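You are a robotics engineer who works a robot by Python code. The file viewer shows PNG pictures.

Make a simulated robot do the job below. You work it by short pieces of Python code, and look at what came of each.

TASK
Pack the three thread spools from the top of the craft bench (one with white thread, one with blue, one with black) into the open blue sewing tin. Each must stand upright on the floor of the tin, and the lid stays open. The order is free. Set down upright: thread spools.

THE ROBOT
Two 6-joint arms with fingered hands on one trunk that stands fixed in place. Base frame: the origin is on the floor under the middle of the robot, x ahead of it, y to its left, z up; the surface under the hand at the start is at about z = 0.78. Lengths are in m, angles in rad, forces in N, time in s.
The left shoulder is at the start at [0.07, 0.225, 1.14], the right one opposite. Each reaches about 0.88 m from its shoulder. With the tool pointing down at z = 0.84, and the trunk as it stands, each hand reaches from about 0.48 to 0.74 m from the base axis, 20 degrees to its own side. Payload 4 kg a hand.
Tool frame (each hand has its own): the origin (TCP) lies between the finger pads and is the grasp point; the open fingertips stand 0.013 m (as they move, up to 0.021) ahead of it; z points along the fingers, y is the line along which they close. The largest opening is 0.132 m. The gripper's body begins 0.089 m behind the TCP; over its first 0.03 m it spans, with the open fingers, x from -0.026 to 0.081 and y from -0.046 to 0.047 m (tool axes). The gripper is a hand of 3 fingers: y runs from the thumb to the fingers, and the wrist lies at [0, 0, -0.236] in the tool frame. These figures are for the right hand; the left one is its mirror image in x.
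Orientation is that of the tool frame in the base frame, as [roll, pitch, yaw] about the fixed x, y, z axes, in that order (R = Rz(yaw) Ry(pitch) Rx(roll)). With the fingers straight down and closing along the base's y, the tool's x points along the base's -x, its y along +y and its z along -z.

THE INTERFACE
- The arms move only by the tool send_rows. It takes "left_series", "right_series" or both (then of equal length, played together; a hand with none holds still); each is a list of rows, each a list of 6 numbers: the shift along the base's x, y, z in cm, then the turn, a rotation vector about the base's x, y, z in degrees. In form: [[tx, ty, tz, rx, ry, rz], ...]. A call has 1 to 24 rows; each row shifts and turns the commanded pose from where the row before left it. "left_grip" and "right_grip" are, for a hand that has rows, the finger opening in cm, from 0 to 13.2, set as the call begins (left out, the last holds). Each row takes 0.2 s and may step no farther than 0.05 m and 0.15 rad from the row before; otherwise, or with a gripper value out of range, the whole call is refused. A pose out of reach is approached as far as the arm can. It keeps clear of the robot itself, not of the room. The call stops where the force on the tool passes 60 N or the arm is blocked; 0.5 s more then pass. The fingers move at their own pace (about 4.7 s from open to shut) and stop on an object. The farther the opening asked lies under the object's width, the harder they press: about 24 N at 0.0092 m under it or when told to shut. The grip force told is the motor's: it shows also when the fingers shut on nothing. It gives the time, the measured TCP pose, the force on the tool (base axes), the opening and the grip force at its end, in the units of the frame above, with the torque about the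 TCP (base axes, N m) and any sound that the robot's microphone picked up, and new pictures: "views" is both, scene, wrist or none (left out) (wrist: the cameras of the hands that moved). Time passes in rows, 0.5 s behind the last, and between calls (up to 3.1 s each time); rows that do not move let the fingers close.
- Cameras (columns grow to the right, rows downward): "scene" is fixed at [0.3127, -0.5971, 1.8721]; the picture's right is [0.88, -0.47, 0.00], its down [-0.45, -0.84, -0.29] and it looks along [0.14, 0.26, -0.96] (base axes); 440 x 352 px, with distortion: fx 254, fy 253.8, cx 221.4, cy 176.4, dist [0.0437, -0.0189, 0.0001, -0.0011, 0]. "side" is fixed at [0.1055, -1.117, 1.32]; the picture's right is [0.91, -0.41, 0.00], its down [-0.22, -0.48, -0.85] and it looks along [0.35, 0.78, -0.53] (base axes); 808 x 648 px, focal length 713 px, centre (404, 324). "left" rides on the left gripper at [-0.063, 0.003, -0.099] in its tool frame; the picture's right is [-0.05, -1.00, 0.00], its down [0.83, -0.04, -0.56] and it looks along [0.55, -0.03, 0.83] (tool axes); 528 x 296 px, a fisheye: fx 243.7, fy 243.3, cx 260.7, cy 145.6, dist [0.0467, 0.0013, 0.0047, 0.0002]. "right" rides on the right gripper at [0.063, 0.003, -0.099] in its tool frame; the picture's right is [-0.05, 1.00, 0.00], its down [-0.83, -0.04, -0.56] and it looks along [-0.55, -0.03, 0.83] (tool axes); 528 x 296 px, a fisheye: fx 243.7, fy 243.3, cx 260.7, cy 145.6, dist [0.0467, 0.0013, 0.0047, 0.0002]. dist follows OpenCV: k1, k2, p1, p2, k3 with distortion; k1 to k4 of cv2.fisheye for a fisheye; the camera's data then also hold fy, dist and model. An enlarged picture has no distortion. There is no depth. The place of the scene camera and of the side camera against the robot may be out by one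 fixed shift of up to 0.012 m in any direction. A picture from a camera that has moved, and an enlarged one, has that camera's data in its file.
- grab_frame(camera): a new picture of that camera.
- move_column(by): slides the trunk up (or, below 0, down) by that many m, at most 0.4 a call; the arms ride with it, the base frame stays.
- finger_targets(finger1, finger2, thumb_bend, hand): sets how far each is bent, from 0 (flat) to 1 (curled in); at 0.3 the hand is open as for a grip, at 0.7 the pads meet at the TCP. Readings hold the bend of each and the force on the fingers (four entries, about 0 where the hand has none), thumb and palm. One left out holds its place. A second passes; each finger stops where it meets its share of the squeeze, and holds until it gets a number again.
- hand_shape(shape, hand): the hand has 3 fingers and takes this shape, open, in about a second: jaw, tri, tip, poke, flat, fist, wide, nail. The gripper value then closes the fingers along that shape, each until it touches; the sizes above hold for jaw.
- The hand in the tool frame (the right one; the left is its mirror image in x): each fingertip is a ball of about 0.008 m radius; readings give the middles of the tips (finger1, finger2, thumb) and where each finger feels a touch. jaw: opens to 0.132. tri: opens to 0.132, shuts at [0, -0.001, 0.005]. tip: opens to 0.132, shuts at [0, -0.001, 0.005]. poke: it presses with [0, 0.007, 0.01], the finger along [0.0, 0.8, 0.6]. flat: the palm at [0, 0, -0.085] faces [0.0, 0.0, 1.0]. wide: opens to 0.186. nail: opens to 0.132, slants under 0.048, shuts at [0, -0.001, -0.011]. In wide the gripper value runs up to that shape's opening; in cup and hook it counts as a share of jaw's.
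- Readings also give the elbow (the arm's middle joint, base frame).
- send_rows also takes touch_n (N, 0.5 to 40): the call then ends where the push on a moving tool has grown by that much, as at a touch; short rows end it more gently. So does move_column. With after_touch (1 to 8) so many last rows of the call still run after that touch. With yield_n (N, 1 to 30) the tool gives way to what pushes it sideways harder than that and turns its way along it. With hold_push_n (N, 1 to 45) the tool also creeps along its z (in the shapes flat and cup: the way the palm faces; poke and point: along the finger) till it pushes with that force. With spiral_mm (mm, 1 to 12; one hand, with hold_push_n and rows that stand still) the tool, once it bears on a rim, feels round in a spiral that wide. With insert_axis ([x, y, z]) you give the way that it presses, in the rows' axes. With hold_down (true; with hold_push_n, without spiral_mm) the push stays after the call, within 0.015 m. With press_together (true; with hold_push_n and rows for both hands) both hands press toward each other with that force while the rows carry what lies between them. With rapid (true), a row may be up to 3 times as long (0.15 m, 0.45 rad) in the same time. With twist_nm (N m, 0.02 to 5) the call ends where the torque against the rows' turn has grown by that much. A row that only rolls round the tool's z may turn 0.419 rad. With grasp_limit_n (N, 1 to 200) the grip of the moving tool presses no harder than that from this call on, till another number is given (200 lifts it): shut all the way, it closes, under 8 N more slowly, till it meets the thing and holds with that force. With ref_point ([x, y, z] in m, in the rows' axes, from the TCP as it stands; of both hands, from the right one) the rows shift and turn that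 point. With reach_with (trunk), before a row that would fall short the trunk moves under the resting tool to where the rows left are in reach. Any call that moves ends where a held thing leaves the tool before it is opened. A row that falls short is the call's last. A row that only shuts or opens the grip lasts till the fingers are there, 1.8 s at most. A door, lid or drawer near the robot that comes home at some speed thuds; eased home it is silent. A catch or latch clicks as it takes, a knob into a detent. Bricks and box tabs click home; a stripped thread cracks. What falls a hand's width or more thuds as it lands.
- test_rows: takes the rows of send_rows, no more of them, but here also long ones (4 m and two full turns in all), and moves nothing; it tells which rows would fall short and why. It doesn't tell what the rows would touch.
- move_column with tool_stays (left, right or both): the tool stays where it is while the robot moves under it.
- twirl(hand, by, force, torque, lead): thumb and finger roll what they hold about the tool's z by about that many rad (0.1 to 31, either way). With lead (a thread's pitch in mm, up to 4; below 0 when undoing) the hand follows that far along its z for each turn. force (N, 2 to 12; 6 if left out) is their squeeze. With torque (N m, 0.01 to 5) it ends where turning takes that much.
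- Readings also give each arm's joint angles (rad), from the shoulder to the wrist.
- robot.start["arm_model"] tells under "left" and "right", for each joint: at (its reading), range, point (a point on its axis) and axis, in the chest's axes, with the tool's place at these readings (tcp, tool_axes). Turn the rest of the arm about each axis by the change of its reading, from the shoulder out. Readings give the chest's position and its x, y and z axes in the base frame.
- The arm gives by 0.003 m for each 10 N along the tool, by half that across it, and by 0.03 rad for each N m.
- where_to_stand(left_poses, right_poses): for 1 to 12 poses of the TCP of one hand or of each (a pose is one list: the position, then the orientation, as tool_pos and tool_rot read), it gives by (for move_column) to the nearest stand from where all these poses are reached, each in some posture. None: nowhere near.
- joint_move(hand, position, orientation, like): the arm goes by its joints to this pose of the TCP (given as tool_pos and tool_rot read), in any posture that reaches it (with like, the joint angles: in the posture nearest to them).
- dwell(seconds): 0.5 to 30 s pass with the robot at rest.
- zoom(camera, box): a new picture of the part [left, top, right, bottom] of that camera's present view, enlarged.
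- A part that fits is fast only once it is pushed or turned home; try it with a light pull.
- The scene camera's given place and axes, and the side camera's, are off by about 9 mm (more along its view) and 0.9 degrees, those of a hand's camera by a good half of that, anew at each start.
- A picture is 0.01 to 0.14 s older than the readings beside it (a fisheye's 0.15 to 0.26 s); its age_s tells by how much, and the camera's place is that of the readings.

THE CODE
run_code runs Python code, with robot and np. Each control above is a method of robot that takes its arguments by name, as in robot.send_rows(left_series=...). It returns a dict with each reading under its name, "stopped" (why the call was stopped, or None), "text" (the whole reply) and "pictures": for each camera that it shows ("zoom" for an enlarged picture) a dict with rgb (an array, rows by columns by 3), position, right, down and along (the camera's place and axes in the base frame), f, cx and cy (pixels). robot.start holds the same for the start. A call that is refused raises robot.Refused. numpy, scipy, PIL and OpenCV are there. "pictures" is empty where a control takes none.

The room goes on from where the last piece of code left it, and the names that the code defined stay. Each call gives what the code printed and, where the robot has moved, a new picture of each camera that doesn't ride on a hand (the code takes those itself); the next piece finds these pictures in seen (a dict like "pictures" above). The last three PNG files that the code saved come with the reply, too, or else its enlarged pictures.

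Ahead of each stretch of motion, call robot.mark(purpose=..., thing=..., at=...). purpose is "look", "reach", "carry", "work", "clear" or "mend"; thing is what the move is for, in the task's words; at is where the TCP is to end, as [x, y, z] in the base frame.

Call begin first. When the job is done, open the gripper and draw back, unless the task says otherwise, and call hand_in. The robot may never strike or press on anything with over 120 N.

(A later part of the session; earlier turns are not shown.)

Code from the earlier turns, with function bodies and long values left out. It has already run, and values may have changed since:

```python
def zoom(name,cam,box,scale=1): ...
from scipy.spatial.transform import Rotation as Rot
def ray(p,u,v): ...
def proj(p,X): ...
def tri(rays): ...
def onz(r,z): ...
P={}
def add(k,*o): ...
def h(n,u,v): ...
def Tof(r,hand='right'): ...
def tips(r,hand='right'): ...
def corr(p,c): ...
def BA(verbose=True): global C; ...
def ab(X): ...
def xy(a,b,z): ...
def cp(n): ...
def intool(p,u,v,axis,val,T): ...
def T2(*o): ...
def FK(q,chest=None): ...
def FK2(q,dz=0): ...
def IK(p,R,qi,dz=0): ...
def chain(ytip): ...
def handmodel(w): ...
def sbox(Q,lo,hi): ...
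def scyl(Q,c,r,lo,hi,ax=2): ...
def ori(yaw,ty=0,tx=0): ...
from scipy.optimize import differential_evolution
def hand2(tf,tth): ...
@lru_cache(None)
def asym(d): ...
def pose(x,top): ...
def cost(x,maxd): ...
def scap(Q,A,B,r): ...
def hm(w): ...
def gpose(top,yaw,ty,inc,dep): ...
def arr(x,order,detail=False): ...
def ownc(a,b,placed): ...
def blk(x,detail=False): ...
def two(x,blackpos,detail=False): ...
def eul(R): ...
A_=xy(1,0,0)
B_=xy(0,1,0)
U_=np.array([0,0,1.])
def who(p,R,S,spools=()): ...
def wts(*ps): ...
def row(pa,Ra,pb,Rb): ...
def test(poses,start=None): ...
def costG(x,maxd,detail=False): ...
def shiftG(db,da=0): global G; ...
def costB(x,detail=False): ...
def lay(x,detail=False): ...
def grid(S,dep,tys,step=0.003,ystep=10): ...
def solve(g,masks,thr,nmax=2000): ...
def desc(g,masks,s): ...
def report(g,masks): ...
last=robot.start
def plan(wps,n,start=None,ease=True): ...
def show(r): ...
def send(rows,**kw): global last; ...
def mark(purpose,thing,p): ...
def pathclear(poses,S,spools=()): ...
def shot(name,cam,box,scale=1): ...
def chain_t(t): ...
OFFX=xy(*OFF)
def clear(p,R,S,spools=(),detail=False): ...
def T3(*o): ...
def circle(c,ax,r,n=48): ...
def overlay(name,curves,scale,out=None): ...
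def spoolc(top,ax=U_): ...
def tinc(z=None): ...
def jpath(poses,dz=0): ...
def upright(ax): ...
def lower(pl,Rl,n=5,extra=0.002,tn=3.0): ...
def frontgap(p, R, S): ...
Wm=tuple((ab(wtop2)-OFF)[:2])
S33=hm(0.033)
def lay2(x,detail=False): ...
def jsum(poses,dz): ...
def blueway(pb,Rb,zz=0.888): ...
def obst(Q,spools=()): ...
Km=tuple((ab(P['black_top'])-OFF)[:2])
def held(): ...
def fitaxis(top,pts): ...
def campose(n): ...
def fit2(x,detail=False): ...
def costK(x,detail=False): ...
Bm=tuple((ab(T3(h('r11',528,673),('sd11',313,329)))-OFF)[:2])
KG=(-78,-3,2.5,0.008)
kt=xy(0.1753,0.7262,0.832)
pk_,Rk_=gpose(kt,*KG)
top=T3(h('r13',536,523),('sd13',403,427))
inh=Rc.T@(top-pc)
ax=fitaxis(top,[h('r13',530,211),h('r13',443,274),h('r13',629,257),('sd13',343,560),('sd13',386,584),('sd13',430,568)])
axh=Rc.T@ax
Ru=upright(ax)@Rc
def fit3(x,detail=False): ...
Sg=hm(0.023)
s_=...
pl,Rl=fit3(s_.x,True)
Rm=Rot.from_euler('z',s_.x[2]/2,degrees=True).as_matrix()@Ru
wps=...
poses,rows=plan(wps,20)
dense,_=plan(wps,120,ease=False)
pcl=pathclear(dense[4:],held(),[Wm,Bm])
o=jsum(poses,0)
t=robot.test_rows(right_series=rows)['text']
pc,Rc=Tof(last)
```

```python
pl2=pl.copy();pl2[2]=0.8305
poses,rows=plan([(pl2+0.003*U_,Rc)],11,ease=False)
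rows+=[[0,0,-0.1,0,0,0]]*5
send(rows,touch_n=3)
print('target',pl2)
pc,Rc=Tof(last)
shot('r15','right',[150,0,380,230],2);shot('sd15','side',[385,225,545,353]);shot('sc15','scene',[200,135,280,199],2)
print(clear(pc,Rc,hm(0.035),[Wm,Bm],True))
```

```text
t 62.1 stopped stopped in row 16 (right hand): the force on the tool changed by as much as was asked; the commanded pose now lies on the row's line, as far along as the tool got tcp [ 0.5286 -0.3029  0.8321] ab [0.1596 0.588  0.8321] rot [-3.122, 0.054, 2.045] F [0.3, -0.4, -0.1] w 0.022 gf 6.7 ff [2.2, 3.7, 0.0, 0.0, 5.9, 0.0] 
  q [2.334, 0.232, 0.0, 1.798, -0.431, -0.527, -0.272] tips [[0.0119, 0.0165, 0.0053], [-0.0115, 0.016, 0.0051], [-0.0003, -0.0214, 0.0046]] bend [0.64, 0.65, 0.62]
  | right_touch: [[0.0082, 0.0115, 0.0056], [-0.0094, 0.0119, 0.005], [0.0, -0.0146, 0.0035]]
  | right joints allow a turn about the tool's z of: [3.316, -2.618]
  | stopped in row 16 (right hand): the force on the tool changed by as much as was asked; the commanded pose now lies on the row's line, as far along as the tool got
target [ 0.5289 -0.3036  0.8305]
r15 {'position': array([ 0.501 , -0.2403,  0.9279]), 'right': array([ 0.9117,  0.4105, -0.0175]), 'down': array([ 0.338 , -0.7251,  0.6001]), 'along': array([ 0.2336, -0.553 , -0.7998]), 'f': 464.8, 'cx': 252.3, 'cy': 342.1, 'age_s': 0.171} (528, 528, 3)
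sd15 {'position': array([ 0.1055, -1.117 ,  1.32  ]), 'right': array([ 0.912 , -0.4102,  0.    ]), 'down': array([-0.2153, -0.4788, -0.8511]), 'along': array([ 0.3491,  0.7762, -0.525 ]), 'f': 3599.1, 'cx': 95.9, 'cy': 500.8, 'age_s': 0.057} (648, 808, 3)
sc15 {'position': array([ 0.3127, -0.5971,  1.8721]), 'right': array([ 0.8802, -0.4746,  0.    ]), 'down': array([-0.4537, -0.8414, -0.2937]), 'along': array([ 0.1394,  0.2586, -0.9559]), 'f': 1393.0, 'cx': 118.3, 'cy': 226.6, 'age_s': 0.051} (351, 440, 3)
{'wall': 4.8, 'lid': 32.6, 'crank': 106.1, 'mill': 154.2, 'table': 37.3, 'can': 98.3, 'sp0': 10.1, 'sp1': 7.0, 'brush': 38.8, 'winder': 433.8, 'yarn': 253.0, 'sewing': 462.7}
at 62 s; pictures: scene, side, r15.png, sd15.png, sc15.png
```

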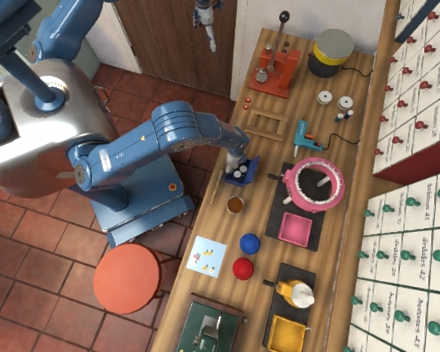

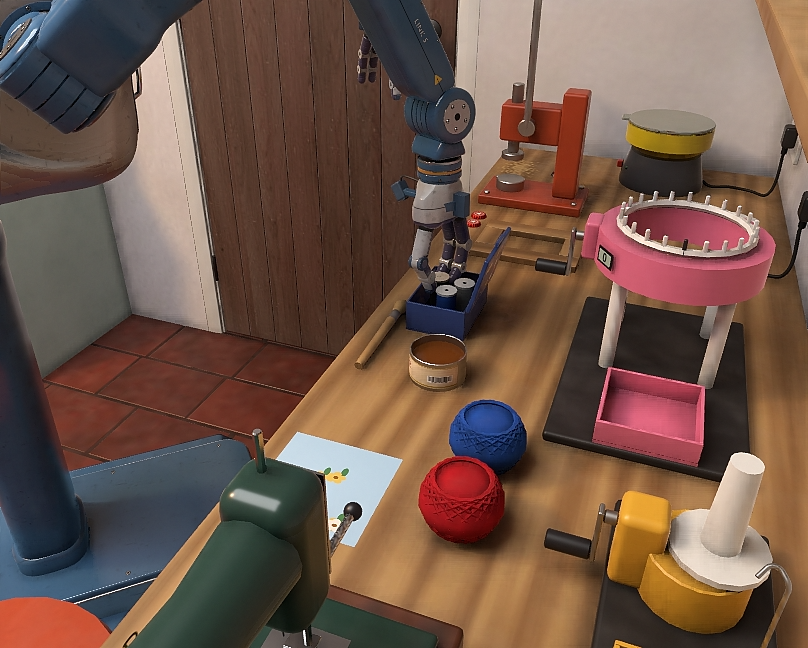

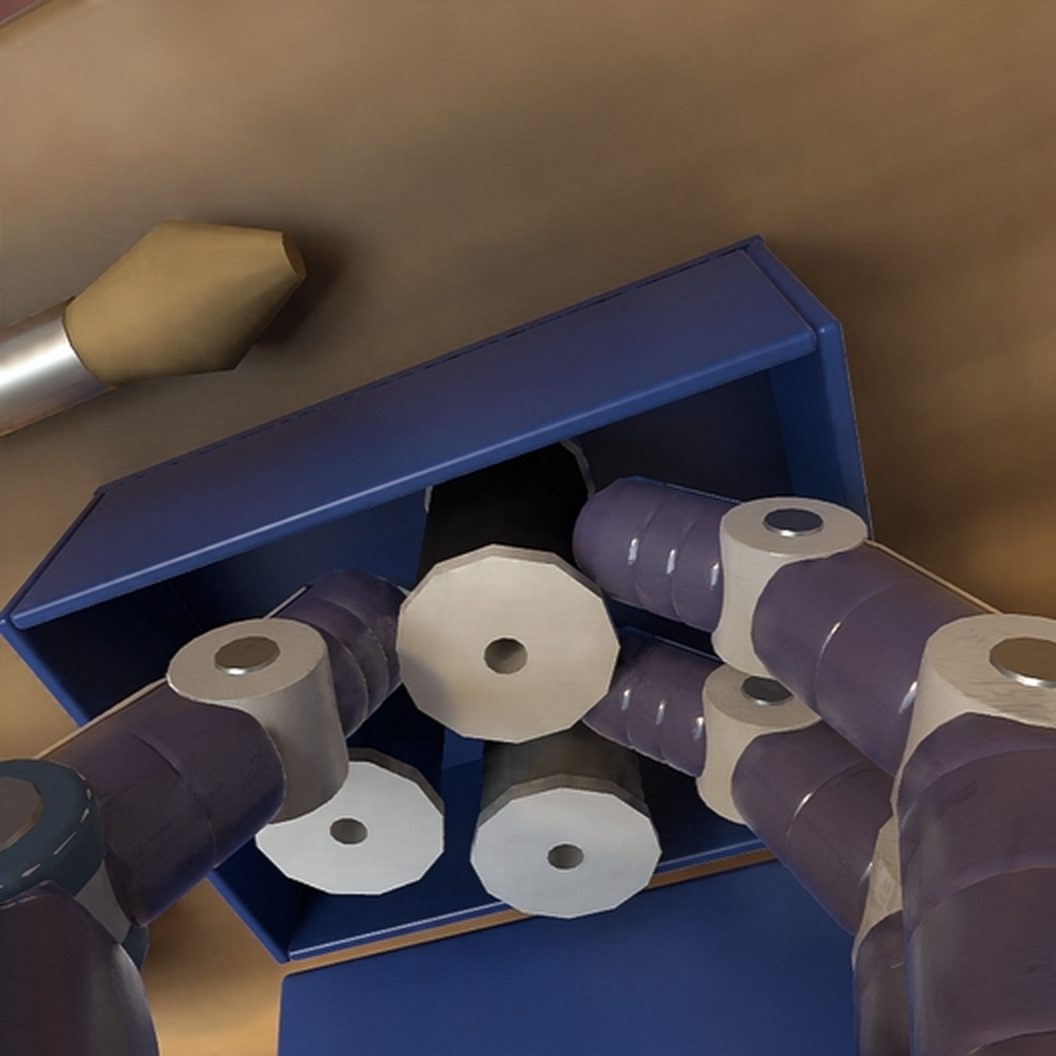

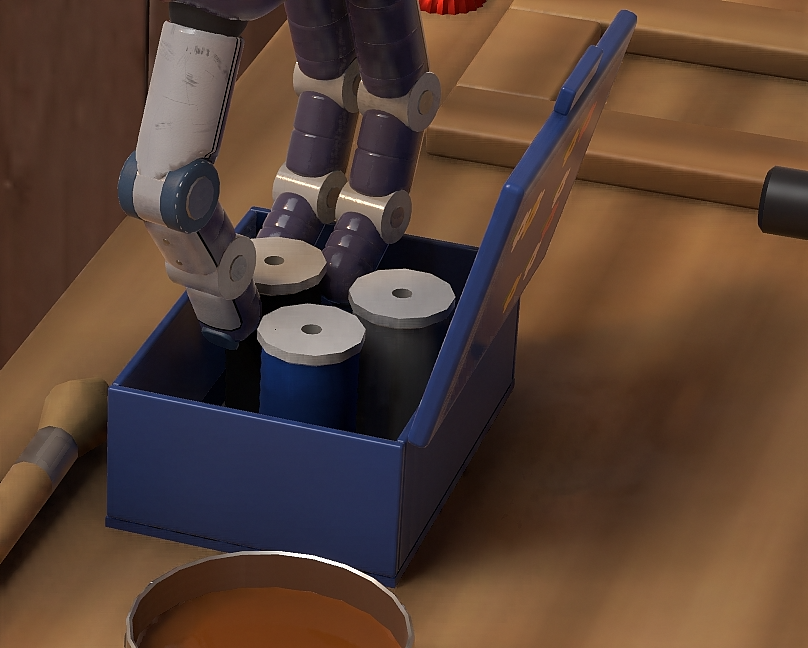

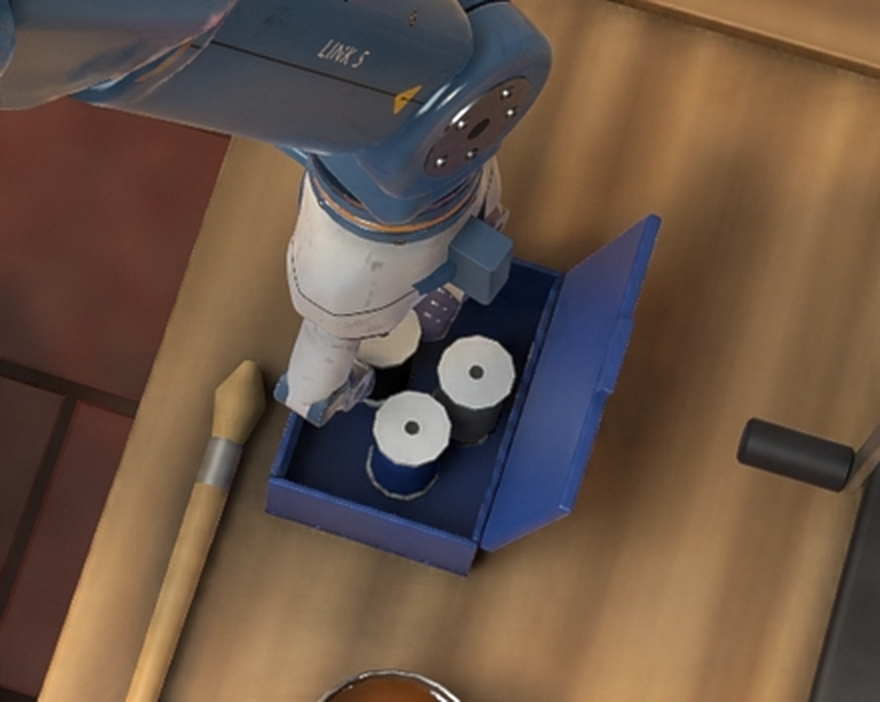

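```python
pf=pc+0.15*U_-0.04*B_+0.03*A_
mark('clear','black thread spool',pf)
send([[0,0,0,0,0,0]],right_grip=3.7)
assert max(last['right_finger forces'])<0.6 and last['right_width']>0.033
pc,Rc=Tof(last);sy=-0.05*Rc[:,1]
send([[float(sy[0]),float(sy[1]),0.3,0,0,0],[float(sy[0]),float(sy[1]),0.7,0,0,0],[0,0,1.2,0,0,0],[0,0,1.5,0,0,0]])
poses,rows=plan([(pf,Rc)],14)
send(rows,right_grip=13.2)
shot('sdF','side',[385,215,585,375]);shot('scF','scene',[205,135,295,207],2);shot('rF','right',[120,0,380,200],2)
```

```text
t 63.2 stopped None tcp [ 0.5289 -0.3032  0.8318] ab [0.1596 0.5884 0.8318] rot [-3.124, 0.054, 2.045] F [0.6, -0.3, -0.1] w 0.0369 gf 0.2 ff [0.0, 0.0, 0.0, 0.0, 0.0, 0.1] 
  q [2.334, 0.236, 0.0, 1.798, -0.435, -0.527, -0.272] tips [[0.0124, 0.0269, 0.0043], [-0.0122, 0.0257, 0.0047], [-0.0009, -0.0284, 0.0043]] bend [0.59, 0.59, 0.59]
  | right joints allow a turn about the tool's z of: [3.316, -2.618]
t 64.6 stopped None tcp [ 0.5279 -0.305   0.8691] ab [0.1576 0.5889 0.8691] rot [-3.122, 0.054, 2.047] F [-0.1, -0.5, -0.7] w 0.0361 gf 0.1 ff [0.0, 0.1, 0.0, 0.0, 0.1, 0.0] 
  q [2.428, 0.239, 0.0, 1.817, -0.419, -0.602, -0.288] tips [[0.0124, 0.0269, 0.0043], [-0.0122, 0.0257, 0.0047], [0.0004, -0.0263, 0.0047]] bend [0.59, 0.59, 0.59]
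  | right joints allow a turn about the tool's z of: [3.316, -2.618]
t 67.7 stopped None tcp [ 0.5219 -0.2536  0.9827] ab [0.1897 0.5484 0.9827] rot [-3.121, 0.056, 2.045] F [-0.2, -0.3, -0.4] w 0.1321 gf 0.1 ff [0.1, 0.1, 0.1, 0.0, 0.0, 0.0] 
  q [2.684, 0.056, 0.0, 1.84, -0.148, -0.822, -0.398] tips [[0.0113, 0.0732, 0.0048], [-0.0115, 0.0732, 0.0061], [0.0003, -0.0749, 0.0038]] bend [0.3, 0.3, 0.29]
  | right joints allow a turn about the tool's z of: [3.316, -2.618]
sdF {'position': array([ 0.1055, -1.117 ,  1.32  ]), 'right': array([ 0.912 , -0.4102,  0.    ]), 'down': array([-0.2153, -0.4788, -0.8511]), 'along': array([ 0.3491,  0.7762, -0.525 ]), 'f': 2879.3, 'cx': 76.8, 'cy': 441.2, 'age_s': 0.105} (648, 808, 3)
scF {'position': array([ 0.3127, -0.5971,  1.8721]), 'right': array([ 0.8802, -0.4746,  0.    ]), 'down': array([-0.4537, -0.8414, -0.2937]), 'along': array([ 0.1394,  0.2586, -0.9559]), 'f': 1238.4, 'cx': 80.8, 'cy': 201.5, 'age_s': 0.099} (351, 440, 3)
rF {'position': array([ 0.4953, -0.1914,  1.0778]), 'right': array([ 0.913 ,  0.4076, -0.0186]), 'down': array([ 0.3357, -0.7243,  0.6023]), 'along': array([ 0.2319, -0.5561, -0.7981]), 'f': 401.4, 'cx': 289.9, 'cy': 363.8, 'age_s': 0.185} (528, 528, 3)
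at 68 s; pictures: scene, side, sdF.png, scF.png, rF.png
```

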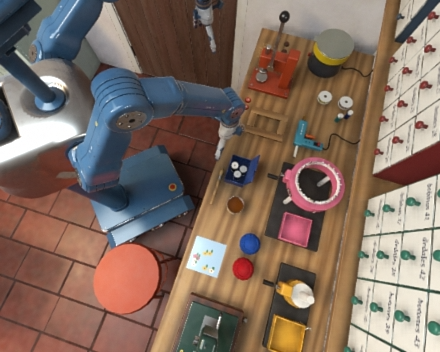

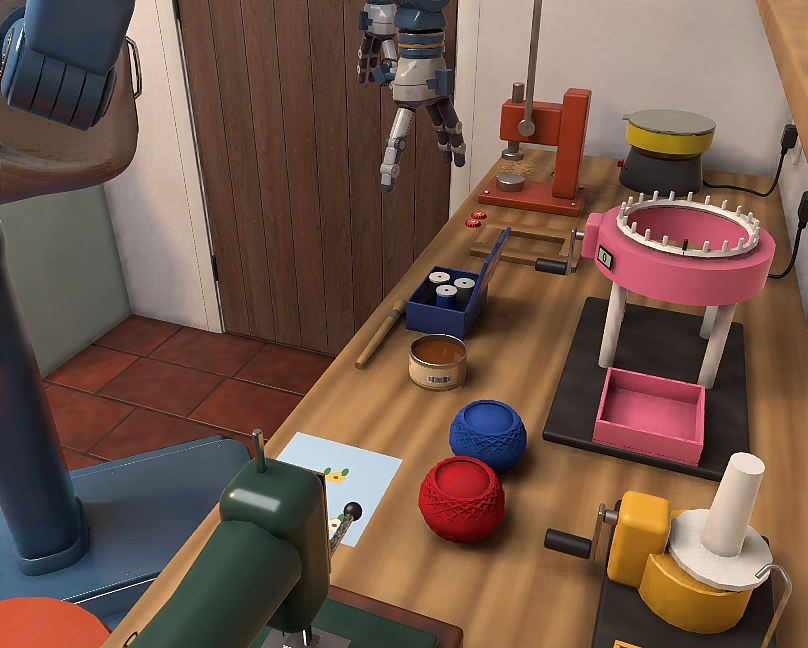

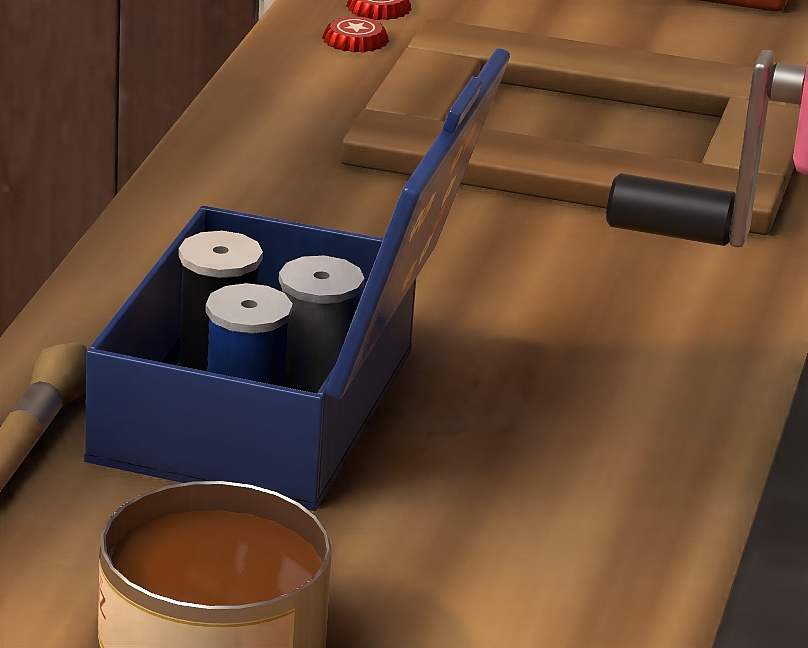

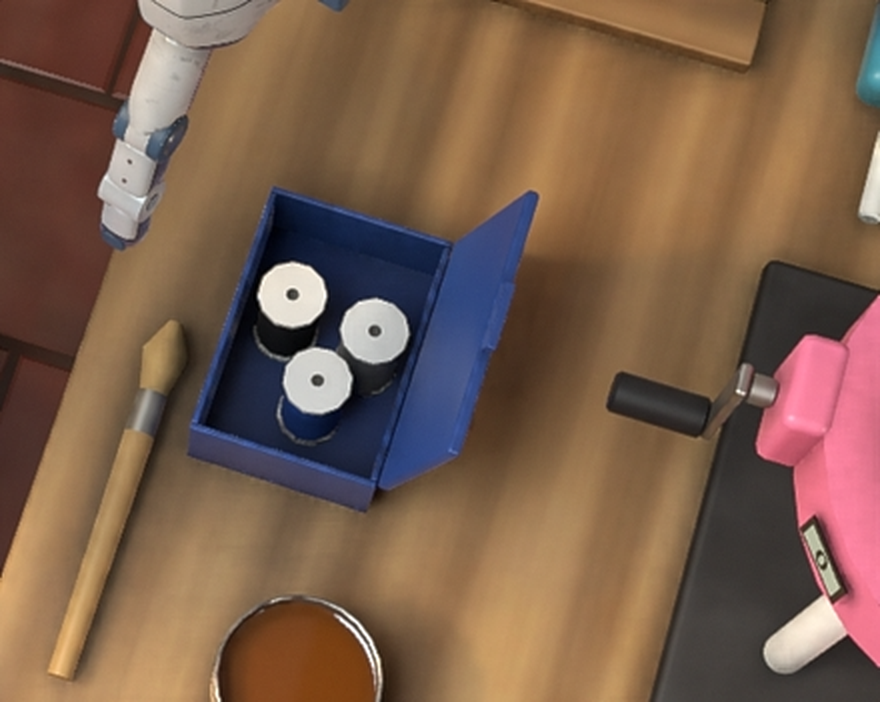

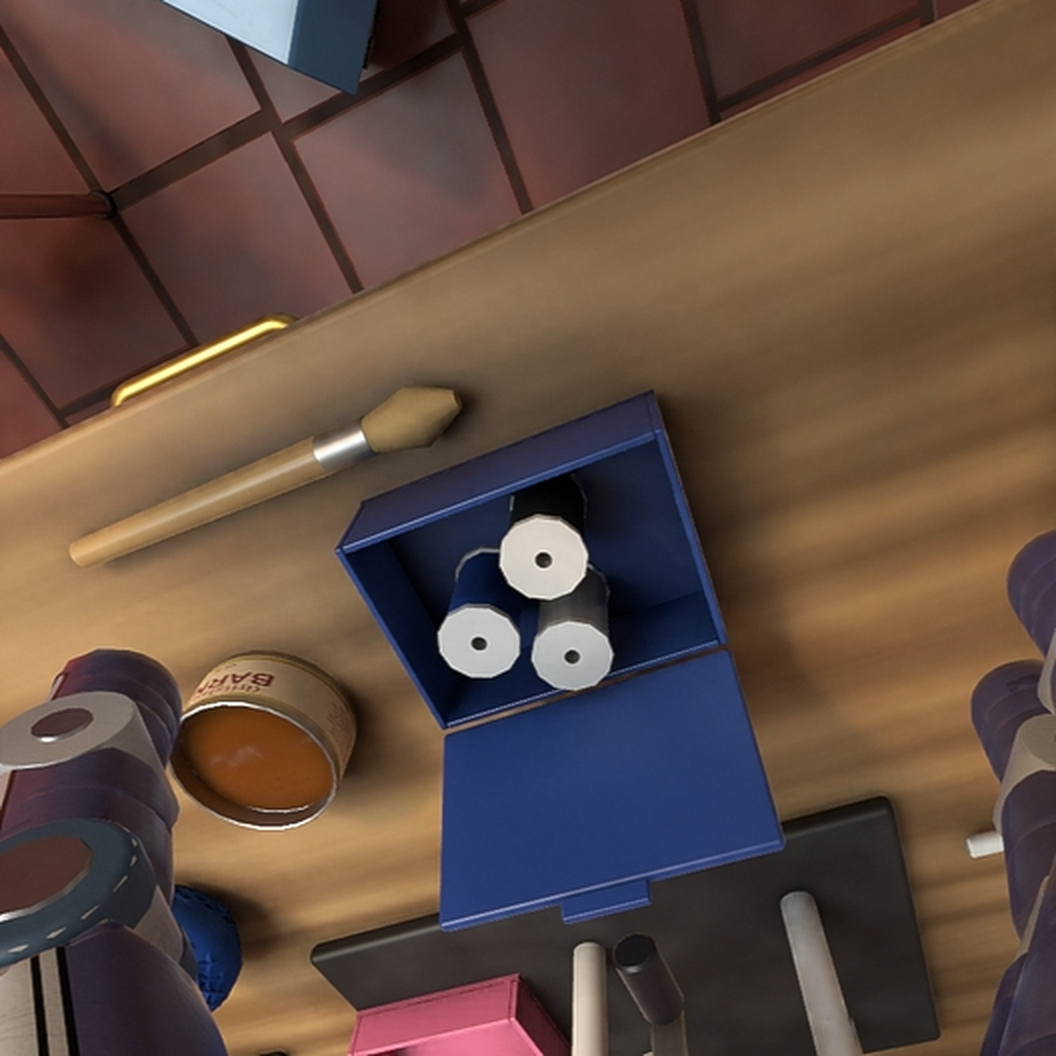

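```python
for n,a,b in [('black',(220,250),(292.5,294.5)),('blue',(249,303.5),(317.5,380.5)),('white',(320.5,275),(374.5,331))]:
    print(n,T2(('sdF',*a),h('scF',*b)))
print('tin shift',T2(('sdF',204,206),h('scF',274,187))[0]-T2(('side_tin',266,282),h('sc_tin2',261,215))[0],T2(('sdF',322,395),h('scF',376,484))[0]-T2(('side_tin',404,473),h('sc_tin2',391,569))[0])
```

```text
black (array([0.1568, 0.5874, 0.8357]), array([0., 0.]))
blue (array([0.122 , 0.6093, 0.8361]), array([0.0001, 0.0001]))
white (array([0.1515, 0.6266, 0.8357]), array([0., 0.]))
tin shift [ 0.     -0.0328  0.0005] [-0.0021 -0.0345  0.0007]
at 68 s; pictures: none, as the robot has not moved
```

Request:
hand_in()

```text
Handed in.
```

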